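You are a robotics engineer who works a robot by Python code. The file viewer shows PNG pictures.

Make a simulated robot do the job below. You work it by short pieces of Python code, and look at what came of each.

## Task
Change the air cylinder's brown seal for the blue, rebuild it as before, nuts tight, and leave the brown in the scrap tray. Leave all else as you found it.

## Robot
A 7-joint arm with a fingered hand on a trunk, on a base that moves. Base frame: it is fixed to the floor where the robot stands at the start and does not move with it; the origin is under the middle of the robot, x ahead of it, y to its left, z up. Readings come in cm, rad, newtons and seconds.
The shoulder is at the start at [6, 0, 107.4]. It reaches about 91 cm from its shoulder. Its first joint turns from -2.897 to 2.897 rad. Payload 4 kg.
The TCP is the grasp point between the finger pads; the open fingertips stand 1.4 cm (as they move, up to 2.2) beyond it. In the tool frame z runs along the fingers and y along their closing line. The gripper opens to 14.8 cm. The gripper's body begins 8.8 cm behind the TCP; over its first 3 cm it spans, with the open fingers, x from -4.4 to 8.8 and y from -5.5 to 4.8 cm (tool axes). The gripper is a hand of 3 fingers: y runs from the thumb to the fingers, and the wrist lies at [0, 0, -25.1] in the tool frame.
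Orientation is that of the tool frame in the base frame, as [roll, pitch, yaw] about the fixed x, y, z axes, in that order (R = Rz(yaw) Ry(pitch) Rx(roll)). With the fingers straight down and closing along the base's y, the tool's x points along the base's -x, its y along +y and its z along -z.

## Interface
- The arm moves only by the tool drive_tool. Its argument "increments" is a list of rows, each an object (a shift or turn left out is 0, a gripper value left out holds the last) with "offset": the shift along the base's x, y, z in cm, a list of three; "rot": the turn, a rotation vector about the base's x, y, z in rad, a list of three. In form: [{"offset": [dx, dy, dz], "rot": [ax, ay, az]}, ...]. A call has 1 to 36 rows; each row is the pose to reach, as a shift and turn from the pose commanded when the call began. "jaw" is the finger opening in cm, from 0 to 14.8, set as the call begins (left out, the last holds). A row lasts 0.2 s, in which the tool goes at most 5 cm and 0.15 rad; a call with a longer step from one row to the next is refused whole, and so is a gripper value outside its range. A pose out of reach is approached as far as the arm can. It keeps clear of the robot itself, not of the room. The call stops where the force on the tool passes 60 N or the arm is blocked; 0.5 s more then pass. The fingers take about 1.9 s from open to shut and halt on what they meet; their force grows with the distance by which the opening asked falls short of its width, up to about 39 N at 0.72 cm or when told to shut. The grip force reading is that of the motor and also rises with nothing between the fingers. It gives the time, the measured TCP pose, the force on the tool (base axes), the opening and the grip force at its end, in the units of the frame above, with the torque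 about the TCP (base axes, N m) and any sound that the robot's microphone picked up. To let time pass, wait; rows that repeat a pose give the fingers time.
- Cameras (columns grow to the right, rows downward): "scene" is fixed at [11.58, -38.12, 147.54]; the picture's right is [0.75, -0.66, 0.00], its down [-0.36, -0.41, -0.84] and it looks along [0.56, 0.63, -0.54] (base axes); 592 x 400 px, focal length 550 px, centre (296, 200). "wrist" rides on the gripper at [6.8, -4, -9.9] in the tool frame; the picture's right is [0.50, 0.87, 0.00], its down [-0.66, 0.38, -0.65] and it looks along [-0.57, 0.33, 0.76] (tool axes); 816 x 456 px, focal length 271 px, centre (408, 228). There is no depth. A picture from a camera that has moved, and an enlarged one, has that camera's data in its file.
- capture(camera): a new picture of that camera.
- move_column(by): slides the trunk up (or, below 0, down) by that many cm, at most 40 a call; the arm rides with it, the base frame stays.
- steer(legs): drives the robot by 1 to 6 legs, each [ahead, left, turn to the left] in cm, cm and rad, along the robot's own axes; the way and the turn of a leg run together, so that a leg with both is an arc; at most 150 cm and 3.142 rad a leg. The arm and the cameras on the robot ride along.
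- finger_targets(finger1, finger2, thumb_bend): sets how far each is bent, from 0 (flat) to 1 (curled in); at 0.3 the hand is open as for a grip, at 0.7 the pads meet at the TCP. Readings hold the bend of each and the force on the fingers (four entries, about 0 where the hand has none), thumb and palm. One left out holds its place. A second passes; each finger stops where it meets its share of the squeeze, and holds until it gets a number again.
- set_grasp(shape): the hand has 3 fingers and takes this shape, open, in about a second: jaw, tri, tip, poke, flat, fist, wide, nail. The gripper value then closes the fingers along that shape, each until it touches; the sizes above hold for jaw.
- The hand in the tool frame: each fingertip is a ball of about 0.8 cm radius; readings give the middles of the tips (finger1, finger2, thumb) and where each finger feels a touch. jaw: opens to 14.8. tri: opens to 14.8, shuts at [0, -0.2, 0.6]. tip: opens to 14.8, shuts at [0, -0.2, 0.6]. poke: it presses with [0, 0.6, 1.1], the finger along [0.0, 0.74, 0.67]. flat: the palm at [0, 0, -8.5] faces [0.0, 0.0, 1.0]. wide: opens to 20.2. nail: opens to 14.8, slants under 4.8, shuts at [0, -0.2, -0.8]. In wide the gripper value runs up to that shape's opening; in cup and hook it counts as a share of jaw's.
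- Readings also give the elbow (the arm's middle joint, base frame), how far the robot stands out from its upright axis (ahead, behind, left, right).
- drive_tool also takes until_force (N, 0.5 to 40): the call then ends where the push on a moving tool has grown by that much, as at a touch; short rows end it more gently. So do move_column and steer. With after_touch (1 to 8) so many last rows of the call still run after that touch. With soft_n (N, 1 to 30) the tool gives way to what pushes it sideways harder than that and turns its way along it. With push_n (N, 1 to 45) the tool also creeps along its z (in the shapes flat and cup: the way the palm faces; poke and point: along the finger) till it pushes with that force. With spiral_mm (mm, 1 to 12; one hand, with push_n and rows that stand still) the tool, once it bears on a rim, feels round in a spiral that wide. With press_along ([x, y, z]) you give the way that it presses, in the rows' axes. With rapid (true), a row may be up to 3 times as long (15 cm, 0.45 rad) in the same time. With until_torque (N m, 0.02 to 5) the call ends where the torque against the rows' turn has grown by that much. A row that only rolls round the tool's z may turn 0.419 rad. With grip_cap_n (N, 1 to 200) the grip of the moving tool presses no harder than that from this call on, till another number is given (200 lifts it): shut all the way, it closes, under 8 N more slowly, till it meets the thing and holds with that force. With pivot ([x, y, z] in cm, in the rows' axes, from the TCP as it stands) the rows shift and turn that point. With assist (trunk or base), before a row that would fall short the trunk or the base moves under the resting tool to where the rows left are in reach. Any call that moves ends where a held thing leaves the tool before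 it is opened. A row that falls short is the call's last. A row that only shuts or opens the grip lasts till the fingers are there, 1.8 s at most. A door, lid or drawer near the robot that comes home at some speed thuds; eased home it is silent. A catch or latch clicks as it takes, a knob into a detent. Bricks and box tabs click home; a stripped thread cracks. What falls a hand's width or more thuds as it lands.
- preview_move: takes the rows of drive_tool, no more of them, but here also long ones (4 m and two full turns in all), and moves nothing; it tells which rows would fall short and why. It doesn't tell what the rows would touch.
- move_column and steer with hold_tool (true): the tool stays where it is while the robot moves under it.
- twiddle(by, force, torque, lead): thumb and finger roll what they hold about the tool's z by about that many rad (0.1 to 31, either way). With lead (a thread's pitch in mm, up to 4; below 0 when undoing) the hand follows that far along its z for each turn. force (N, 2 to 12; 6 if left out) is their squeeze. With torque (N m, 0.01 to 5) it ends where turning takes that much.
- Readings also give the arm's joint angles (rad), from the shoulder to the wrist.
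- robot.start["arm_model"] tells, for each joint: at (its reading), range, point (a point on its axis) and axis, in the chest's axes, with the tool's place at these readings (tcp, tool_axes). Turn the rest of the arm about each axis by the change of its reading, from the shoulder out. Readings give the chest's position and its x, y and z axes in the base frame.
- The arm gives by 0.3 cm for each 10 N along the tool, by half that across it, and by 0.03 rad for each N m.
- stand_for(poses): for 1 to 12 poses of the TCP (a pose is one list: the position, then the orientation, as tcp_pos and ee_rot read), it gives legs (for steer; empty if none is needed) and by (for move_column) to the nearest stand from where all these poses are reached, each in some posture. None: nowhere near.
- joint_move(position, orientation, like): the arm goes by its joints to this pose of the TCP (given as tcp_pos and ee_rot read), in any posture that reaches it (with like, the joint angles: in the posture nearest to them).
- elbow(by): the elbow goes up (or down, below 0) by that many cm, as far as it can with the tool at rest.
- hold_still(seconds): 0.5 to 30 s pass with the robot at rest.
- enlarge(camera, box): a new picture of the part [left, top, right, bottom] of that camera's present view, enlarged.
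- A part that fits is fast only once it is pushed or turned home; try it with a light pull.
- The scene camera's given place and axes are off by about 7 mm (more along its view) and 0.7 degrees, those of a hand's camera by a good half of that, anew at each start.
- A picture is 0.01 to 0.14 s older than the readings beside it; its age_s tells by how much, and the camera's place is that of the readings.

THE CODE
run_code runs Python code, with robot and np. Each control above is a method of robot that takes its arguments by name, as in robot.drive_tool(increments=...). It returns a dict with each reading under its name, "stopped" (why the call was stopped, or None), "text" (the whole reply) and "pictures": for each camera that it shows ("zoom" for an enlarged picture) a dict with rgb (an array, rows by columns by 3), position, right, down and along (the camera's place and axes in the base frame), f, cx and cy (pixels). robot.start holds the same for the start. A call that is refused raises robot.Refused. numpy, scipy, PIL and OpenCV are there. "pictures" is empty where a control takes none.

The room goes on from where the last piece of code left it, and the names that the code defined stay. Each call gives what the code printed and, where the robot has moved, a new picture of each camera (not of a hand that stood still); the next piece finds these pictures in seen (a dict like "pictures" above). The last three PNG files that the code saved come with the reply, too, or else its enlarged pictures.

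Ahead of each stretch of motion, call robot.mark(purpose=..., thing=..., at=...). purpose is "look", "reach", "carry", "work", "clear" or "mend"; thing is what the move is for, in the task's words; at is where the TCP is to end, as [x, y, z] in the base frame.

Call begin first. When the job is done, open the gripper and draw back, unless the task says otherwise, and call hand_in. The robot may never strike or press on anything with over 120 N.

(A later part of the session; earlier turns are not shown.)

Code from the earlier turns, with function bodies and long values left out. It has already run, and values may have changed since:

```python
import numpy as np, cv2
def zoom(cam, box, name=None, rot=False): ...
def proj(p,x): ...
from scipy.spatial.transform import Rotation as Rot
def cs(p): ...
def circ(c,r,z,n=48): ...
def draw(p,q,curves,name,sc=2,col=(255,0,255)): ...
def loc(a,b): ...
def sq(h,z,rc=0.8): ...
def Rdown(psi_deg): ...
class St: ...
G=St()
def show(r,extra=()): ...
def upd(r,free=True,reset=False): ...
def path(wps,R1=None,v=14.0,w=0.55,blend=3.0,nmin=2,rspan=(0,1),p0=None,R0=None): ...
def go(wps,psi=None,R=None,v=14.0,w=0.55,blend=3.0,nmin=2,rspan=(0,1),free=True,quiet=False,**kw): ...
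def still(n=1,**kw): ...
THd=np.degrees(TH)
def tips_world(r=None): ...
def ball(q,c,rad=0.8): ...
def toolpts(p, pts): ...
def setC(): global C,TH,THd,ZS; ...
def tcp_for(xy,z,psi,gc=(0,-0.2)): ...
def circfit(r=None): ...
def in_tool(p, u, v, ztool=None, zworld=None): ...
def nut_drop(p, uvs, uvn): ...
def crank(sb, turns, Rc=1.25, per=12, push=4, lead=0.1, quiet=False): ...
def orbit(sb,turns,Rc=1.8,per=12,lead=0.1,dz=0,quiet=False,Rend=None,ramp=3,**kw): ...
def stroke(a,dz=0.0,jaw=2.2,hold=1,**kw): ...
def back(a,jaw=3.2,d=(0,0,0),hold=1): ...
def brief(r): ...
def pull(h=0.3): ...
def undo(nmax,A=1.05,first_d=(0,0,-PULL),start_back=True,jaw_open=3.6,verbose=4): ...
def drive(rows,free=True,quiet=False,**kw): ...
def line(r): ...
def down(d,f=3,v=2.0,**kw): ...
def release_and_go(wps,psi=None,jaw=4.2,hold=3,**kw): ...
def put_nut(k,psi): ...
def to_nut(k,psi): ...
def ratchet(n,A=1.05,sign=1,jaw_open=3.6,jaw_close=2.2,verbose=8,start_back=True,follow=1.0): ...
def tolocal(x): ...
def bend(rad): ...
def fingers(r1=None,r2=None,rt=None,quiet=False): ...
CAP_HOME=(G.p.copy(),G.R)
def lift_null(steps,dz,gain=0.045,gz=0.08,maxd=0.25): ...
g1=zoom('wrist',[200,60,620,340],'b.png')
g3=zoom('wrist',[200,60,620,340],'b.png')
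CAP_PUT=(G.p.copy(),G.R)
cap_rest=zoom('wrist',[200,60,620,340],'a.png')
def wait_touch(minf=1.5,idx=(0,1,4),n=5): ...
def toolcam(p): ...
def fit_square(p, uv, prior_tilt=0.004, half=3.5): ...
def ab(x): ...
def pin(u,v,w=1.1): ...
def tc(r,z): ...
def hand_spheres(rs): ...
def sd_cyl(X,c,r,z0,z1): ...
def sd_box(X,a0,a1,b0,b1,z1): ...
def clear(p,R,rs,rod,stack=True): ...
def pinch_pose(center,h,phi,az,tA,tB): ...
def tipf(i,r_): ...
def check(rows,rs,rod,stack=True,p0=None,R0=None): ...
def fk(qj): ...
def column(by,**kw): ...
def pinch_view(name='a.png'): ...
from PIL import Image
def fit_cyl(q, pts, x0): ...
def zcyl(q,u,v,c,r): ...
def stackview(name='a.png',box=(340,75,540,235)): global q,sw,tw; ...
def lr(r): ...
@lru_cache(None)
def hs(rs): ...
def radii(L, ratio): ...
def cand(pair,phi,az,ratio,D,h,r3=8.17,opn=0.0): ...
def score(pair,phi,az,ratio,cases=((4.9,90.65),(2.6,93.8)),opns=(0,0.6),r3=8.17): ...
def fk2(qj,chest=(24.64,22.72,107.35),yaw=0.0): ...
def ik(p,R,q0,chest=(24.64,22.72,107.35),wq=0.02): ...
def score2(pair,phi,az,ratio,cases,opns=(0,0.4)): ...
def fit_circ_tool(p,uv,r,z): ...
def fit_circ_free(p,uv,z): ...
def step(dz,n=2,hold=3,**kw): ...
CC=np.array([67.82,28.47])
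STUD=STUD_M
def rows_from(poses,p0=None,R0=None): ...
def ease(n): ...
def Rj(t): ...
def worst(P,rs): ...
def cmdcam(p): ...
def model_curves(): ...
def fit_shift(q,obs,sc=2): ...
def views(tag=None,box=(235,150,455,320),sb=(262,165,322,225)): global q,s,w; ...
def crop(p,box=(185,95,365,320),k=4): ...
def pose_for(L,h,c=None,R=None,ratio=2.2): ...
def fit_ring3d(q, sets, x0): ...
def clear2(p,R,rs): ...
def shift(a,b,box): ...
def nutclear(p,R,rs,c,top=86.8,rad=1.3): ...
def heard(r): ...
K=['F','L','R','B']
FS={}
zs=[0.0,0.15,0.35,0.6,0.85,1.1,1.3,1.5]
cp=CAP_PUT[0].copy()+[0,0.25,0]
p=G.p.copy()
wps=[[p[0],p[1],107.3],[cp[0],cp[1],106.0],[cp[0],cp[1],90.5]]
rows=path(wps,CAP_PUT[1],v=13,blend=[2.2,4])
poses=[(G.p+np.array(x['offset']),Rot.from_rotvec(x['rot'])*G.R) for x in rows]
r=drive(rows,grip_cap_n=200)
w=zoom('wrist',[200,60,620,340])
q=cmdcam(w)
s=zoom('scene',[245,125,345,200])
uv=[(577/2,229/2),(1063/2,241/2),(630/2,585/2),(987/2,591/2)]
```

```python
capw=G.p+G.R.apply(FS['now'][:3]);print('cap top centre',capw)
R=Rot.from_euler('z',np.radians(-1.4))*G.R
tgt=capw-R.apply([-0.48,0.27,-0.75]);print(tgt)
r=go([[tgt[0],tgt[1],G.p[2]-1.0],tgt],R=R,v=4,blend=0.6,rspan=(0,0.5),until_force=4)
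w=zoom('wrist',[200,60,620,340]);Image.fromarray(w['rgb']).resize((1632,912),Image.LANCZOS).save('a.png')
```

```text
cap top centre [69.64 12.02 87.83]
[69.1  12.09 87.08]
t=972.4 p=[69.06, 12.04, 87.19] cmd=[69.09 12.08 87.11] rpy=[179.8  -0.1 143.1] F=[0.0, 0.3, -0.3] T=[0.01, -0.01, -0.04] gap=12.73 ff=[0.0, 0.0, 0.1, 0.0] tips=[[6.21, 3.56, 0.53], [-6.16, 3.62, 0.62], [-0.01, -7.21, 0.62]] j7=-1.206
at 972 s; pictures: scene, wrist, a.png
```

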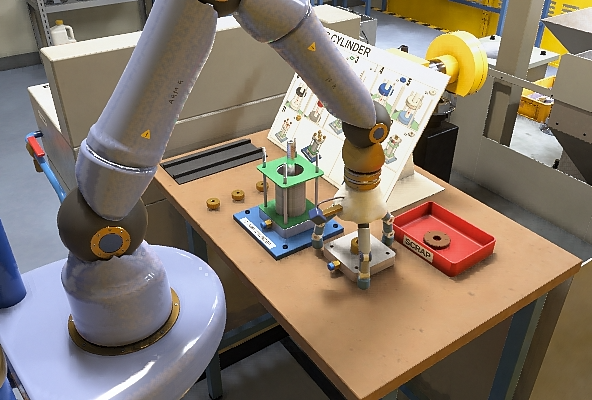

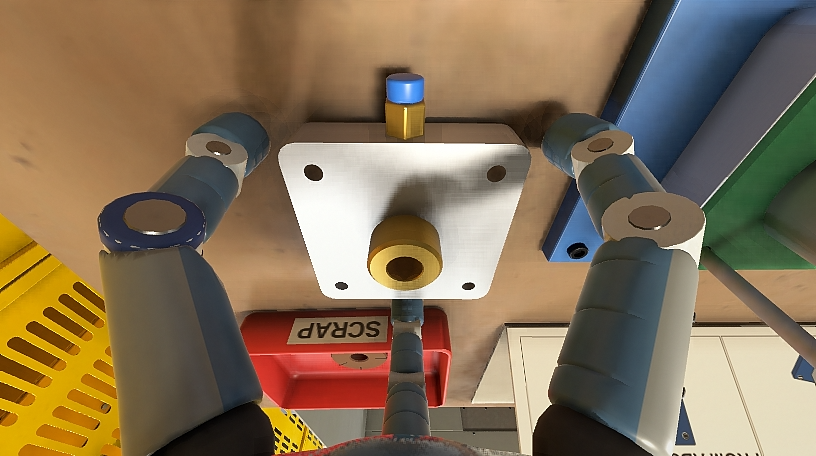

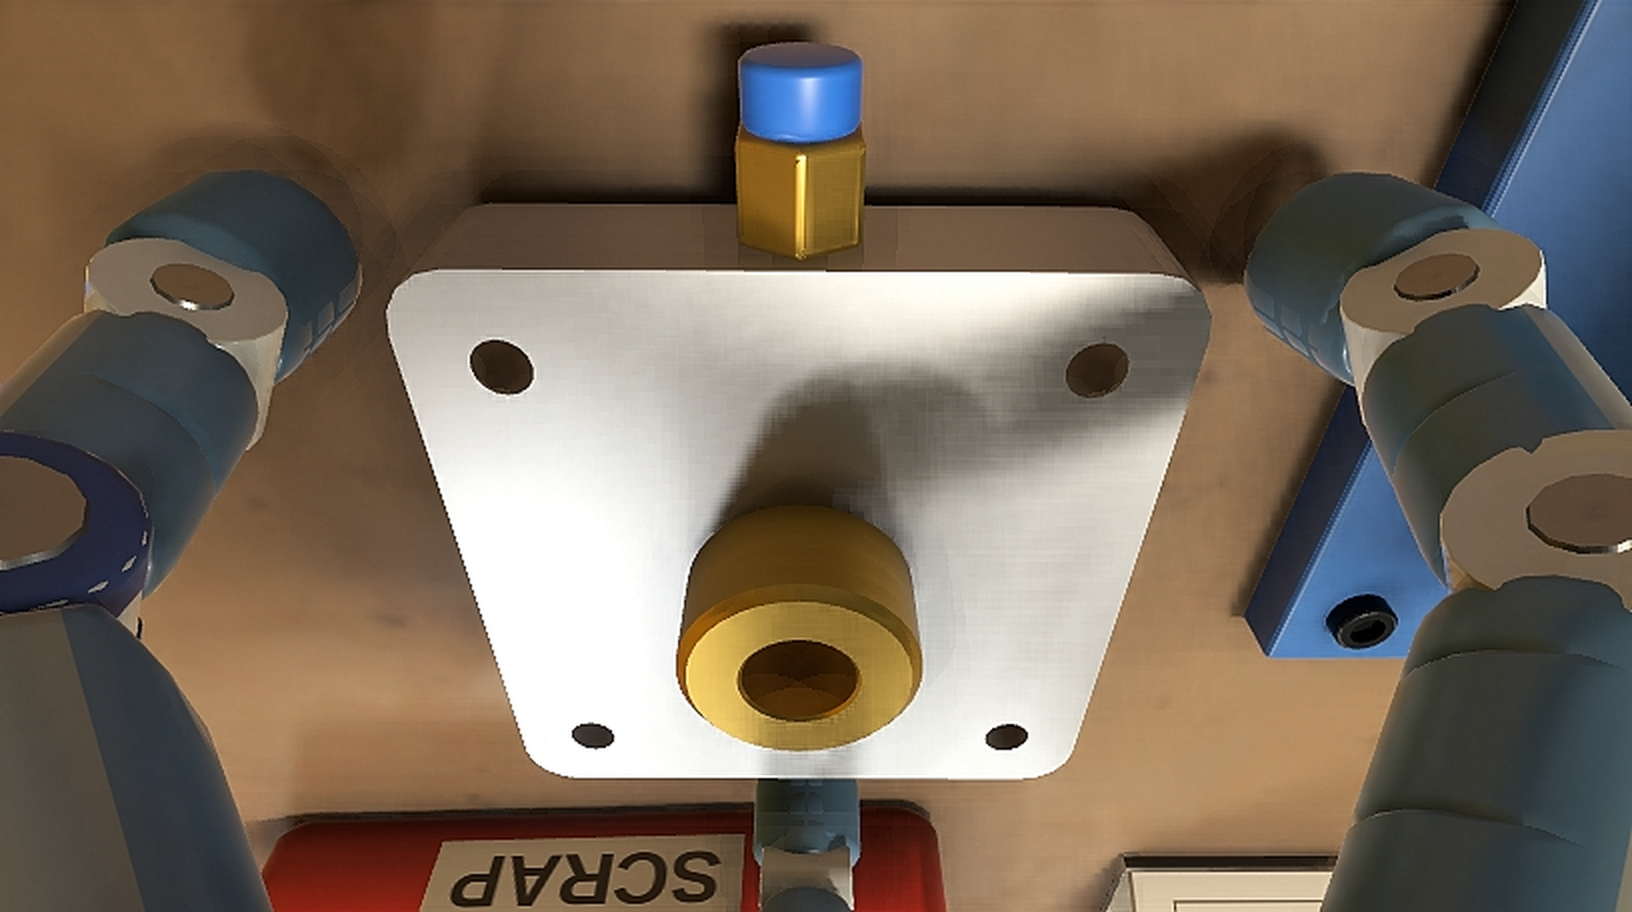

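```python
uv=[(501/2,367/2),(1097/2,371/2),(593/2,735/2),(1006/2,737/2)]
x,e=fit_square(w,{k:np.array(p_) for k,p_ in zip(K,uv)});print(x[:3],np.degrees(x[3:]),e)
r=fingers(5.6,5.3,5.6)
ok=wait_touch(5.0,n=3);print(ok)
w=zoom('wrist',[200,60,620,340]);Image.fromarray(w['rgb']).resize((1632,912),Image.LANCZOS).save('a.png')
```

```text
[-0.55  0.23 -0.68] [150.48  -0.02   0.03] 0.19099882840407645
t=973.7 p=[69.09, 12.0, 87.15] cmd=[69.09 12.08 87.11] rpy=[179.8  -0.2 143.2] F=[-1.3, -1.7, 0.7] T=[0.03, 0.09, 0.03] gap=8.84 ff=[15.2, 13.6, 20.4, 0.0] tips=[[5.26, 3.29, 0.63], [-4.93, 3.01, 0.48], [0.0, -5.64, 0.44]] j7=-1.208 mean force=[0.01, -0.82, -0.06] touch=[[5.13, 2.71, 0.47], [-4.48, 2.81, 0.52], [0.26, -5.2, 0.53]] 24.3 [0.41, 0.43, 0.45]
True
at 974 s; pictures: scene, wrist, a.png
```

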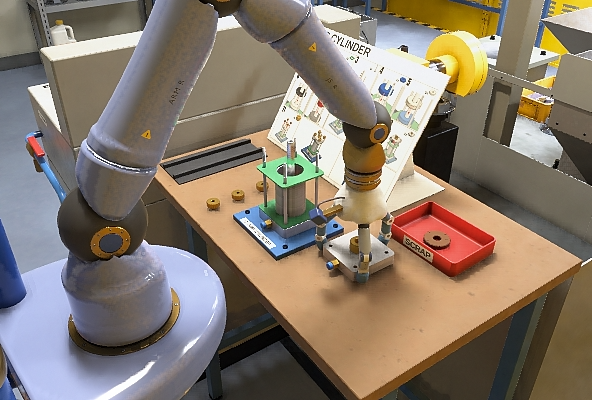

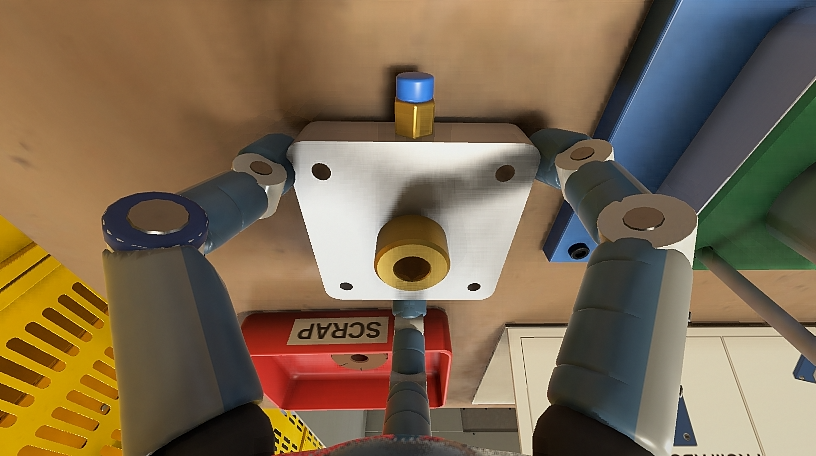

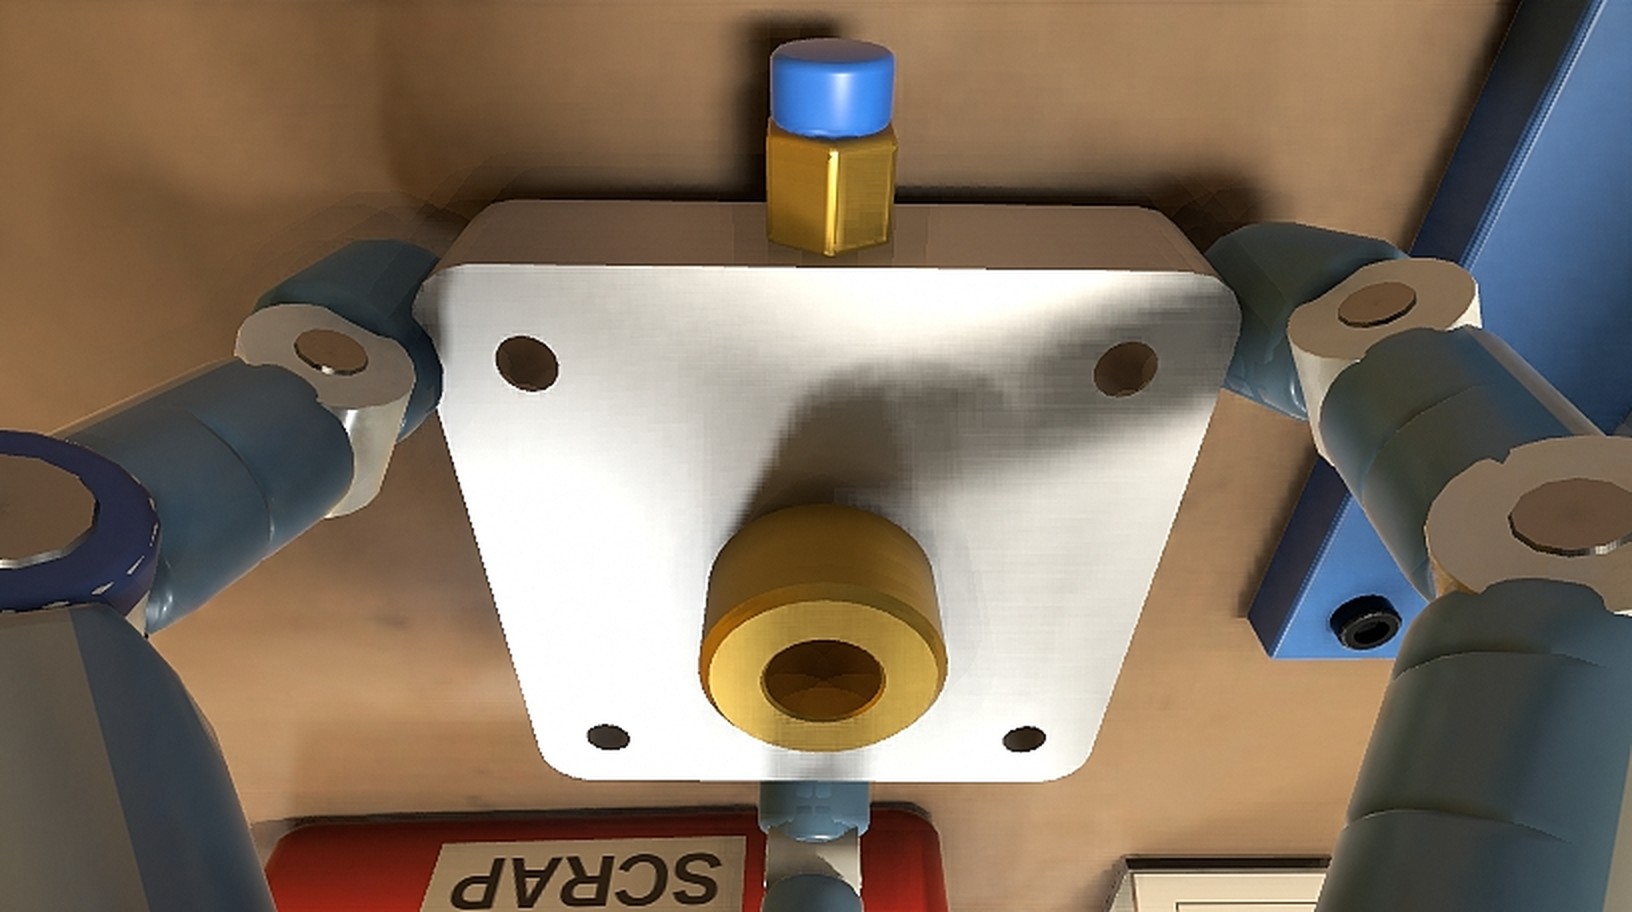

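```python
wc0=w
robot.mark(purpose='carry',thing='cap',at=[67.3,28.3,98.8])
r=go([G.p+[0,0,2.0]],v=2.0,free=False)
w=zoom('wrist',[200,60,620,340]);Image.fromarray(w['rgb']).resize((1632,912),Image.LANCZOS).save('a.png')
for nm,(u,v) in {'F':(527,364),'L':(1126,369),'R':(608,737),'B':(1024,739)}.items():
    print(nm,shift(wc0,w,(u//2-20,v//2-18,u//2+20,v//2+18)))
s=zoom('scene',[310,215,410,290]);Image.fromarray(s['rgb']).resize((1184,800),Image.LANCZOS).save('b.png')
```

```text
t=975.0 p=[69.03, 12.12, 89.13] cmd=[69.09 12.08 89.11] rpy=[179.9  -0.1 143.1] F=[0.3, 0.6, -6.9] T=[0.0, 0.02, 0.01] gap=8.85 ff=[15.9, 12.8, 19.8, 0.0] tips=[[5.46, 3.31, 0.52], [-4.76, 2.98, 0.53], [0.0, -5.64, 0.44]] j7=-1.204 touch=[[5.18, 2.88, 0.63], [-4.31, 2.84, 0.45], [0.2, -5.22, 0.42]]
F (np.float64(2.49), np.float64(-6.75), 0.946)
L (np.float64(3.06), np.float64(-4.26), 0.947)
R (np.float64(0.36), np.float64(-3.76), 0.955)
B (np.float64(1.07), np.float64(-2.55), 0.951)
at 975 s; pictures: scene, wrist, a.png, b.png
```

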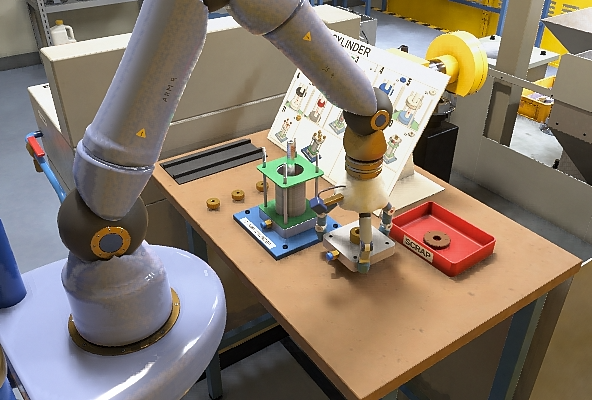

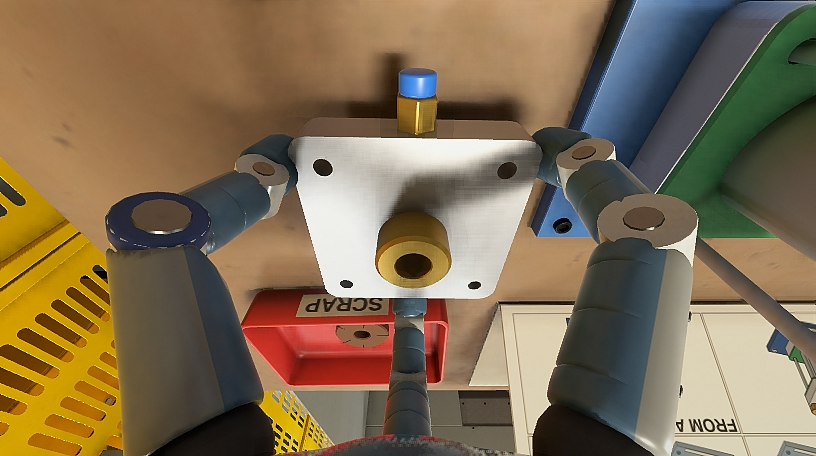

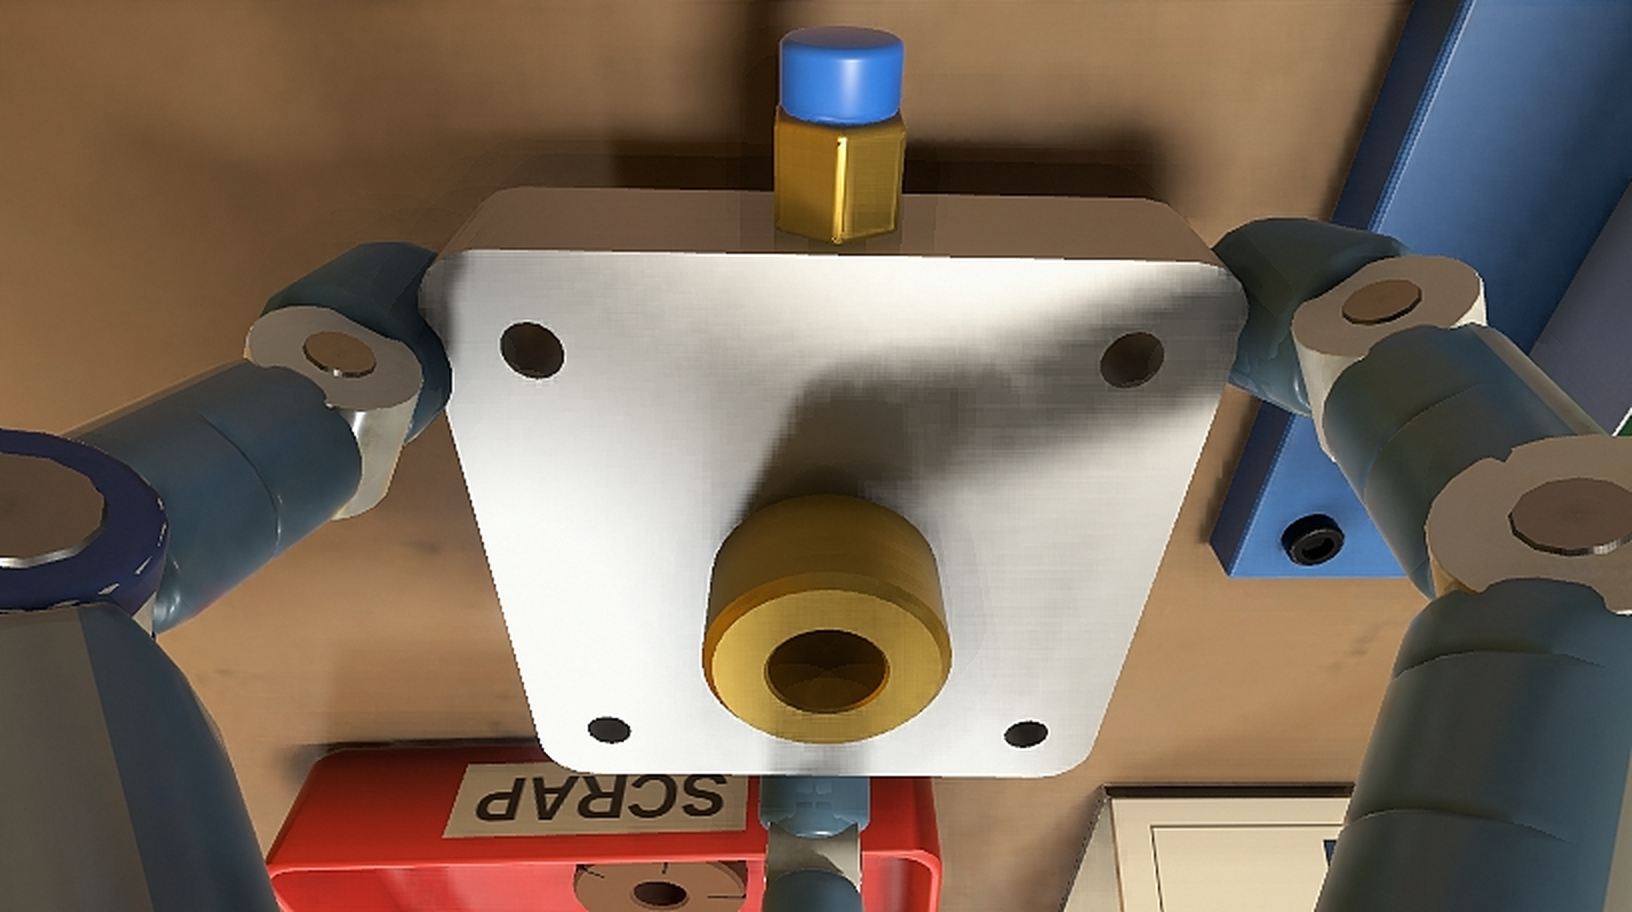

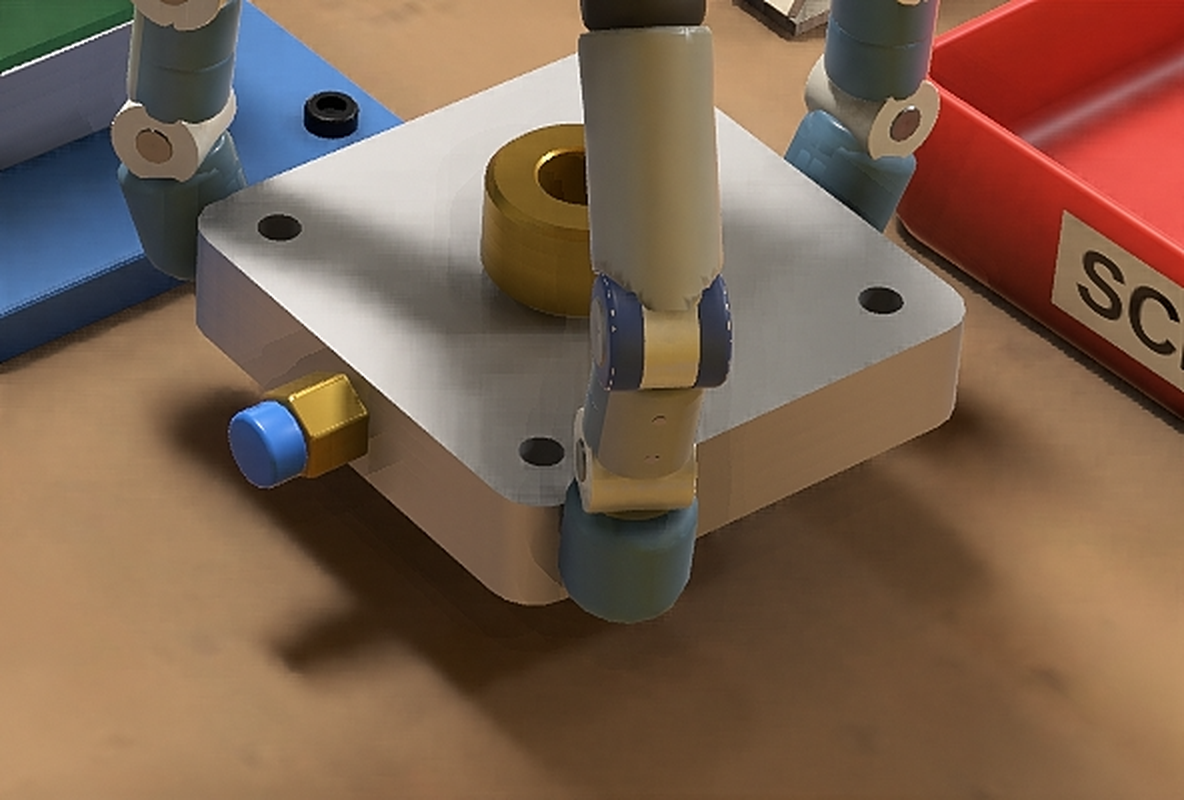

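```python
uv=[(532/2,350/2),(1132/2,360/2),(609/2,730/2),(1026/2,734/2)]
xc,e=fit_square(w,{k:np.array(p_) for k,p_ in zip(K,uv)},prior_tilt=0.02);print(xc[:3],np.degrees(xc[3:]),e)
wc1=w
psi=THd+np.degrees(xc[3])+0.2;R=Rdown(psi);tg=np.r_[CC-R.apply(xc[:3])[:2],106.0];print(psi,tg)
p=G.p.copy()
r=go([[p[0],p[1],107.2],[tg[0],tg[1],107.0],tg],R=R,v=8,blend=[4,1.0])
w=zoom('wrist',[200,60,620,340]);q=cmdcam(w);draw(w,q,[circ(STUD[k],0.3,99.0,16) for k in STUD],'a.png',2)
for nm,(u,v) in {'F':(532,350),'L':(1132,360),'R':(609,730),'B':(1026,734)}.items():
    print(nm,shift(wc1,w,(u//2-20,v//2-18,u//2+20,v//2+18)))
s=zoom('scene',[245,105,345,180]);Image.fromarray(s['rgb']).resize((1184,800),Image.LANCZOS).save('b.png')
```

```text
[-0.23  0.45 -0.68] [151.15  -0.24  -0.49] 0.42722600459238297
144.75491090668888 [ 67.37  28.24 106.  ]
t=979.6 p=[67.41, 28.14, 106.08] cmd=[ 67.38  28.22 106.02] rpy=[179.7  -0.1 144.6] F=[0.4, 0.8, -5.0] T=[-0.01, 0.01, 0.01] gap=8.85 ff=[16.3, 12.4, 19.5, 0.0] tips=[[5.46, 3.31, 0.52], [-4.81, 2.95, 0.67], [0.0, -5.51, 0.5]] j7=-0.794 touch=[[5.31, 2.95, 0.59], [-4.32, 2.73, 0.61], [0.16, -5.08, 0.54]]
F (np.float64(0.97), np.float64(-2.97), 0.989)
L (np.float64(1.82), np.float64(-3.69), 0.903)
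R (np.float64(1.08), np.float64(-2.16), 0.978)
B (np.float64(1.38), np.float64(-2.6), 0.947)
at 980 s; pictures: scene, wrist, a.png, b.png
```

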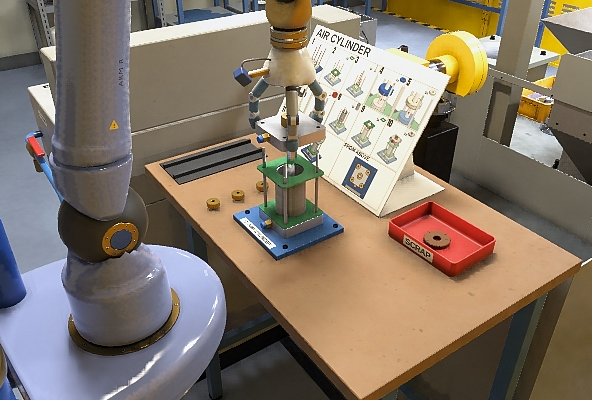

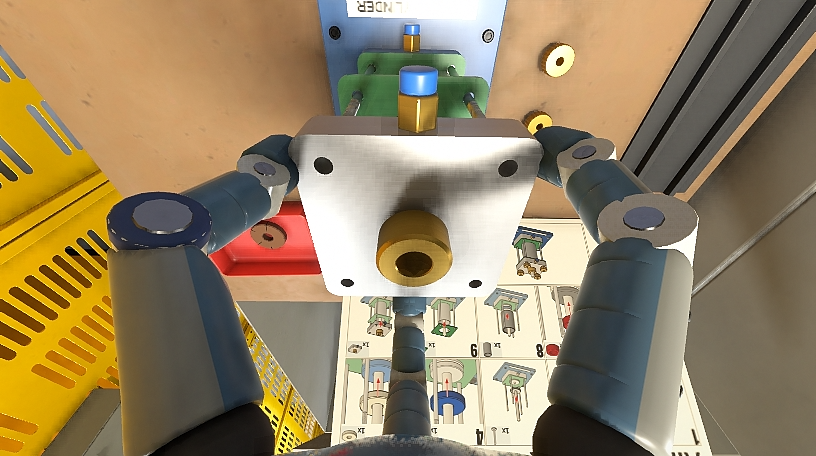

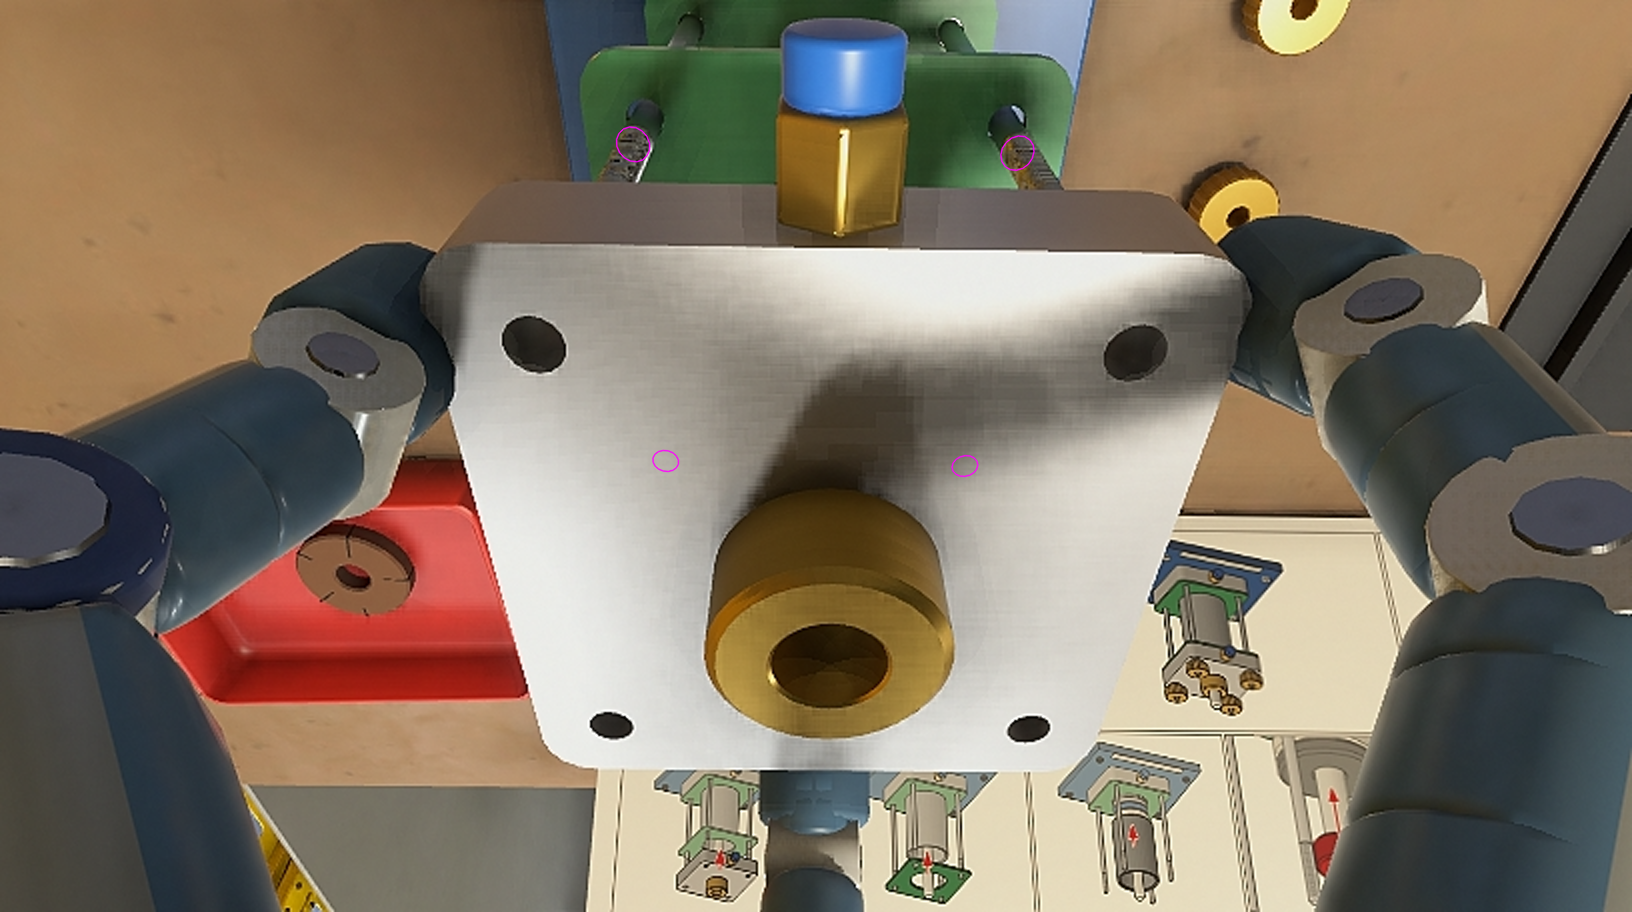

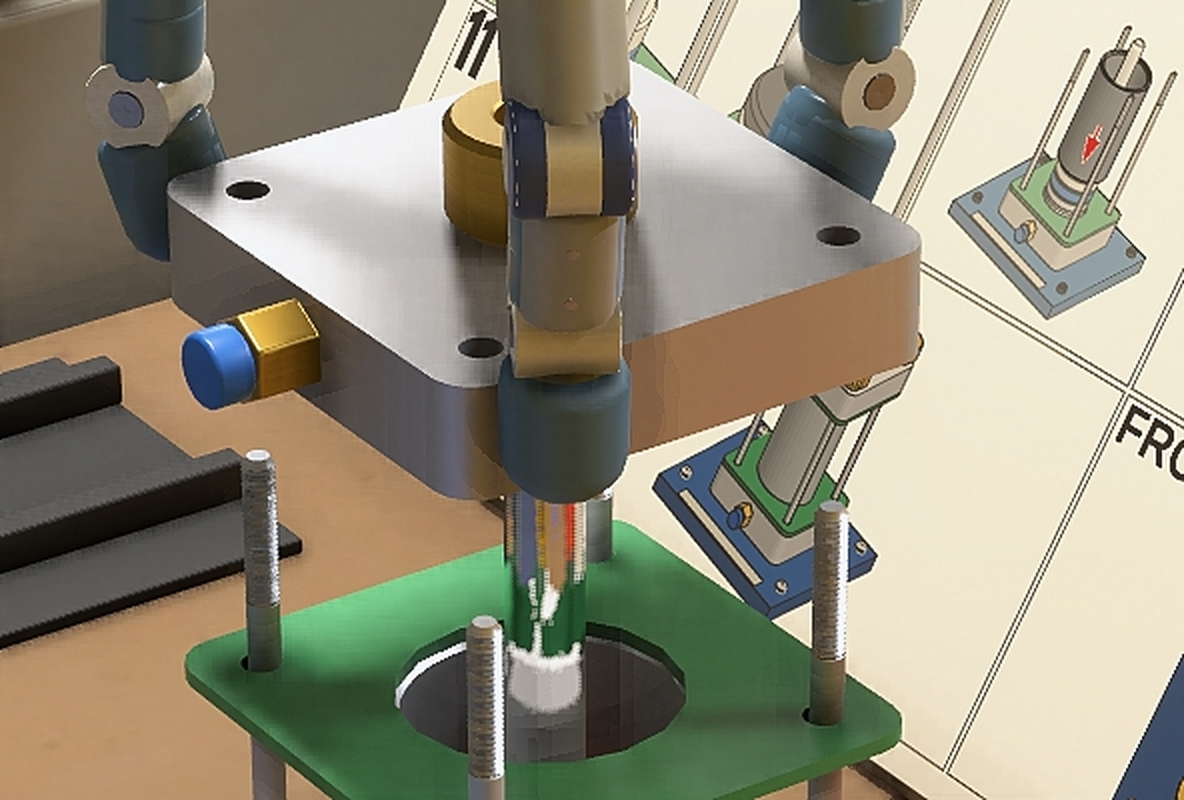

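```python
uv=[(534/2,344/2),(1135/2,352/2),(611/2,725/2),(1028/2,729/2)]
xc,e=fit_square(w,{k:np.array(p_) for k,p_ in zip(K,uv)},prior_tilt=0.02);print(xc[:3],np.degrees(xc[3:]),e)
cw_=G.p+G.R.apply(xc[:3]);print('cap centre',cw_,'CC',CC,'yaw',np.degrees(G.R.as_euler('xyz')[2]-xc[3]))
qs=cs(s)
for nm,(u,v),(u0,v0) in (('L',(247,189),(257,456)),('F',(481,347),(484,622)),('R',(838,236),(831,507))):
    p0=proj(qs,[*STUD[nm],101.72])*2;bias=np.array([u0,v0])-p0
    print(nm,'bias',bias,[ (z,np.array([u,v])-proj(qs,[*STUD[nm],z])*2-bias) for z in (106.6,106.75)])
```

```text
[-0.16  0.45 -0.64] [151.07  -0.14  -0.44] 0.3831526639469673
cap centre [ 67.76  28.49 106.65] CC [67.82 28.47] yaw -6.330655059188247
L bias [ 4.26 -3.84] [(106.6, array([-0.25, -3.76])), (106.75, array([0.05, 4.56]))]
F bias [ 4.52 -4.23] [(106.6, array([ 0.71, -2.67])), (106.75, array([0.83, 5.95]))]
R bias [ 1.18 -3.59] [(106.6, array([ 0.82, -4.92])), (106.75, array([0.62, 3.5 ]))]
at 980 s; pictures: none, as the robot has not moved
```

```python
n=10
rows=[dict(offset=[0.03*min(1,(i+1)/2),0,-2.7*(i+1)/n]) for i in range(n)]
r=drive(rows,until_force=3.5,free=False)
w=zoom('wrist',[200,60,620,340]);q=cmdcam(w);draw(w,q,[circ(STUD[k],0.3,99.0,16) for k in STUD],'a.png',2)
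s=zoom('scene',[245,105,345,180]);qs=cs(s);zt_=G.p[2]+0.64
draw(s,qs,[circ(STUD[k],0.375,zt_,16) for k in STUD],'b.png',2)
```

```text
t=982.2 p=[67.43, 28.18, 103.34] cmd=[ 67.41  28.22 103.32] rpy=[179.7  -0.1 144.6] F=[0.0, -0.4, -6.3] T=[0.0, 0.01, 0.0] gap=8.85 ff=[16.6, 12.3, 19.5, 0.1] tips=[[5.46, 3.31, 0.52], [-4.81, 2.95, 0.67], [0.0, -5.51, 0.5]] j7=-0.792 touch=[[5.19, 2.88, 0.62], [-4.22, 2.75, 0.59], [0.17, -5.05, 0.51]]
at 982 s; pictures: scene, wrist, a.png, b.png
```

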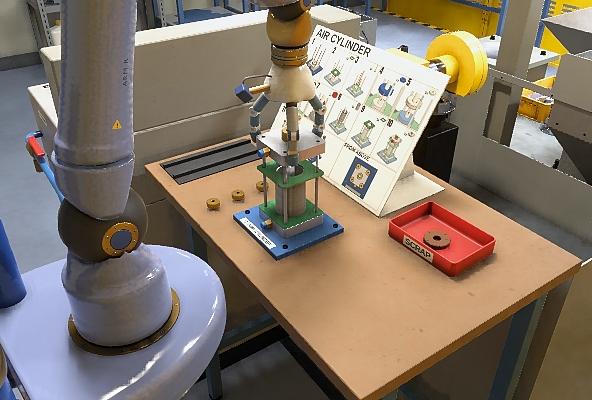

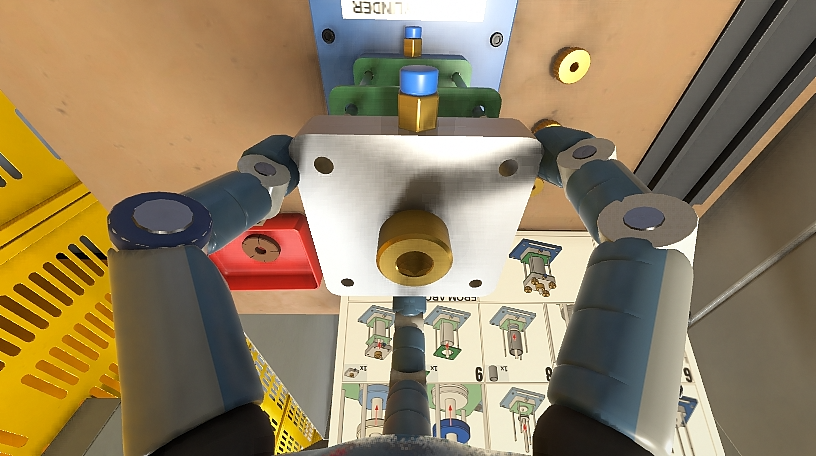

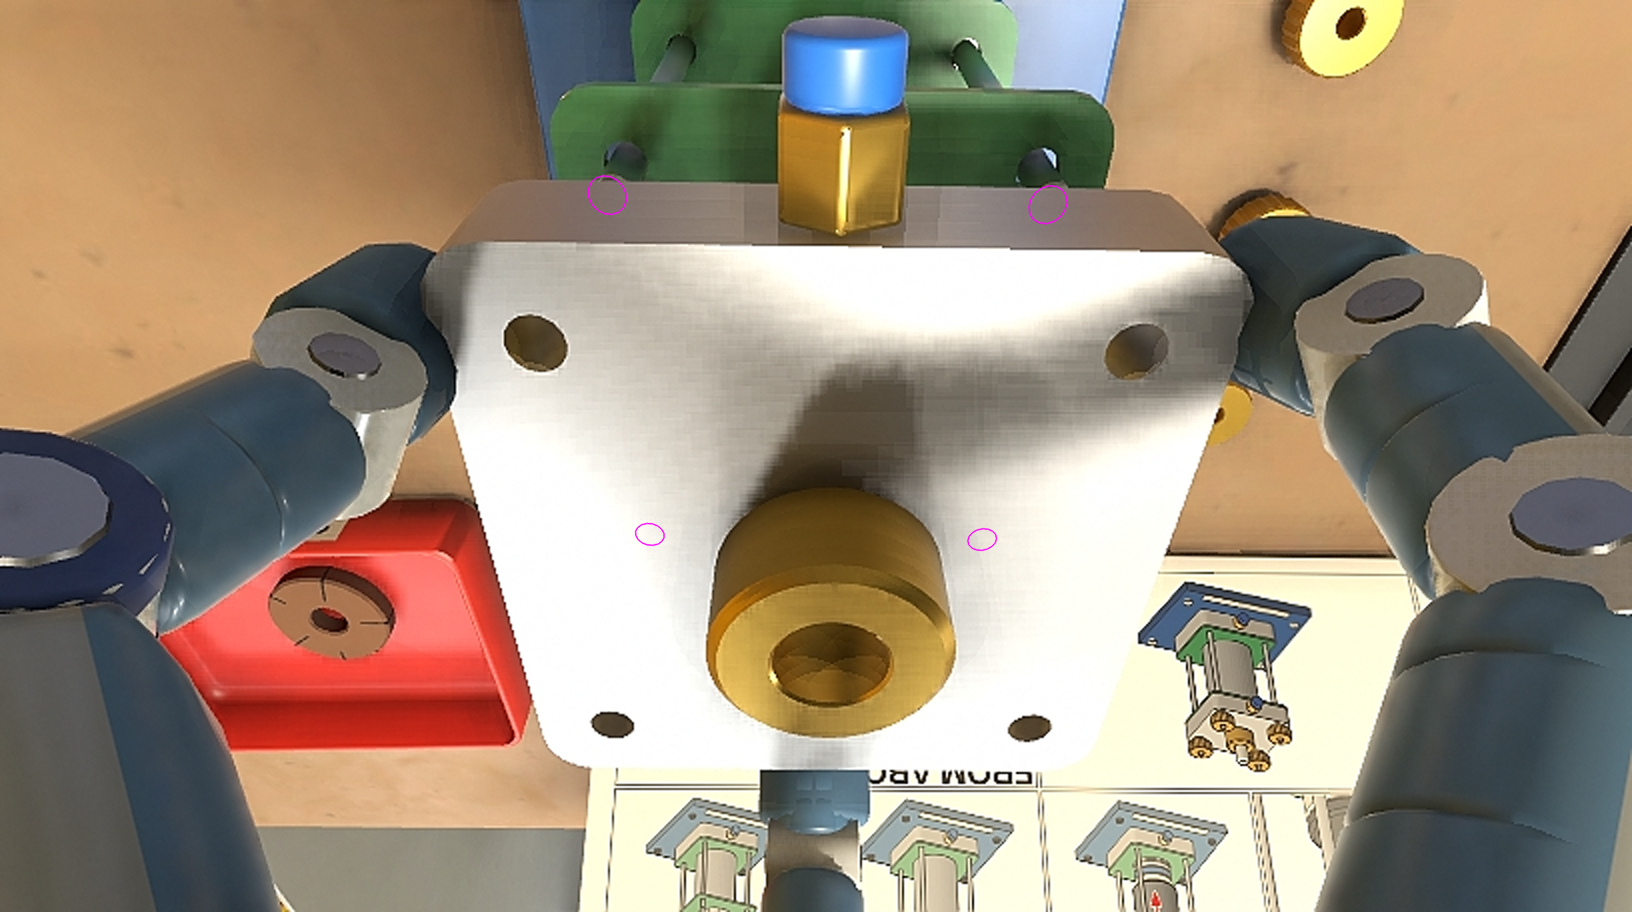

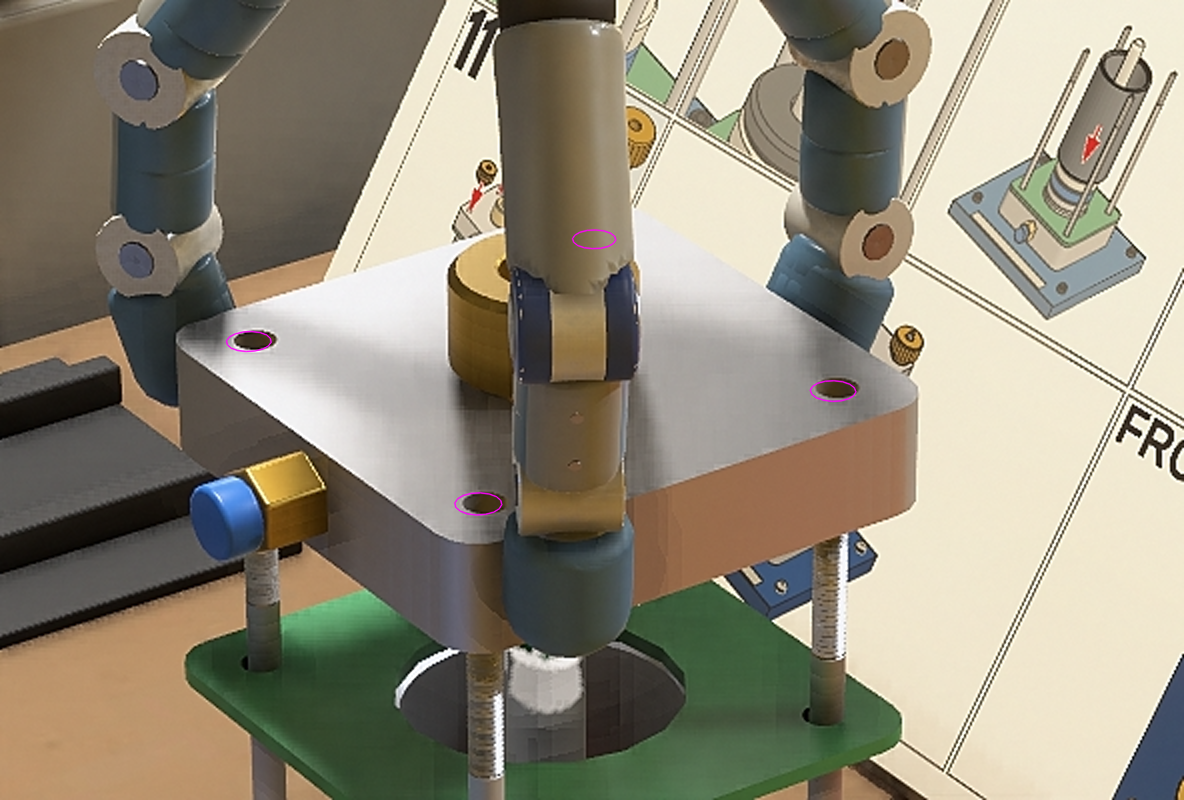

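```python
n=16
rows=[dict(offset=[0,0,-4.7*(i+1)/n]) for i in range(n)]
r=drive(rows,until_force=6.0,free=False);print(heard(r))
w=zoom('wrist',[200,60,620,340]);q=cmdcam(w);draw(w,q,[],'a.png',2)
s=zoom('scene',[245,115,345,190]);qs=cs(s)
draw(s,qs,[circ(STUD[k],0.375,99.7,16) for k in STUD],'b.png',2)
```

```text
t=986.1 p=[67.57, 28.14, 99.24] cmd=[67.41 28.22 99.24] rpy=[179.6   0.  144.6] F=[3.0, -0.8, -0.9] T=[0.0, -0.04, 0.05] gap=8.27 ff=[15.0, 10.0, 18.1, 0.0] tips=[[5.29, 3.18, 0.65], [-4.39, 2.64, 0.64], [0.03, -5.04, 0.55]] j7=-0.782 touch=[[5.17, 3.02, 0.56], [-4.12, 2.5, 0.62], [0.13, -4.98, 0.51]] STOP:stopped in row 16: the force on the tool changed by as much as was asked; the commanded po
[]
at 986 s; pictures: scene, wrist, a.png, b.png
```

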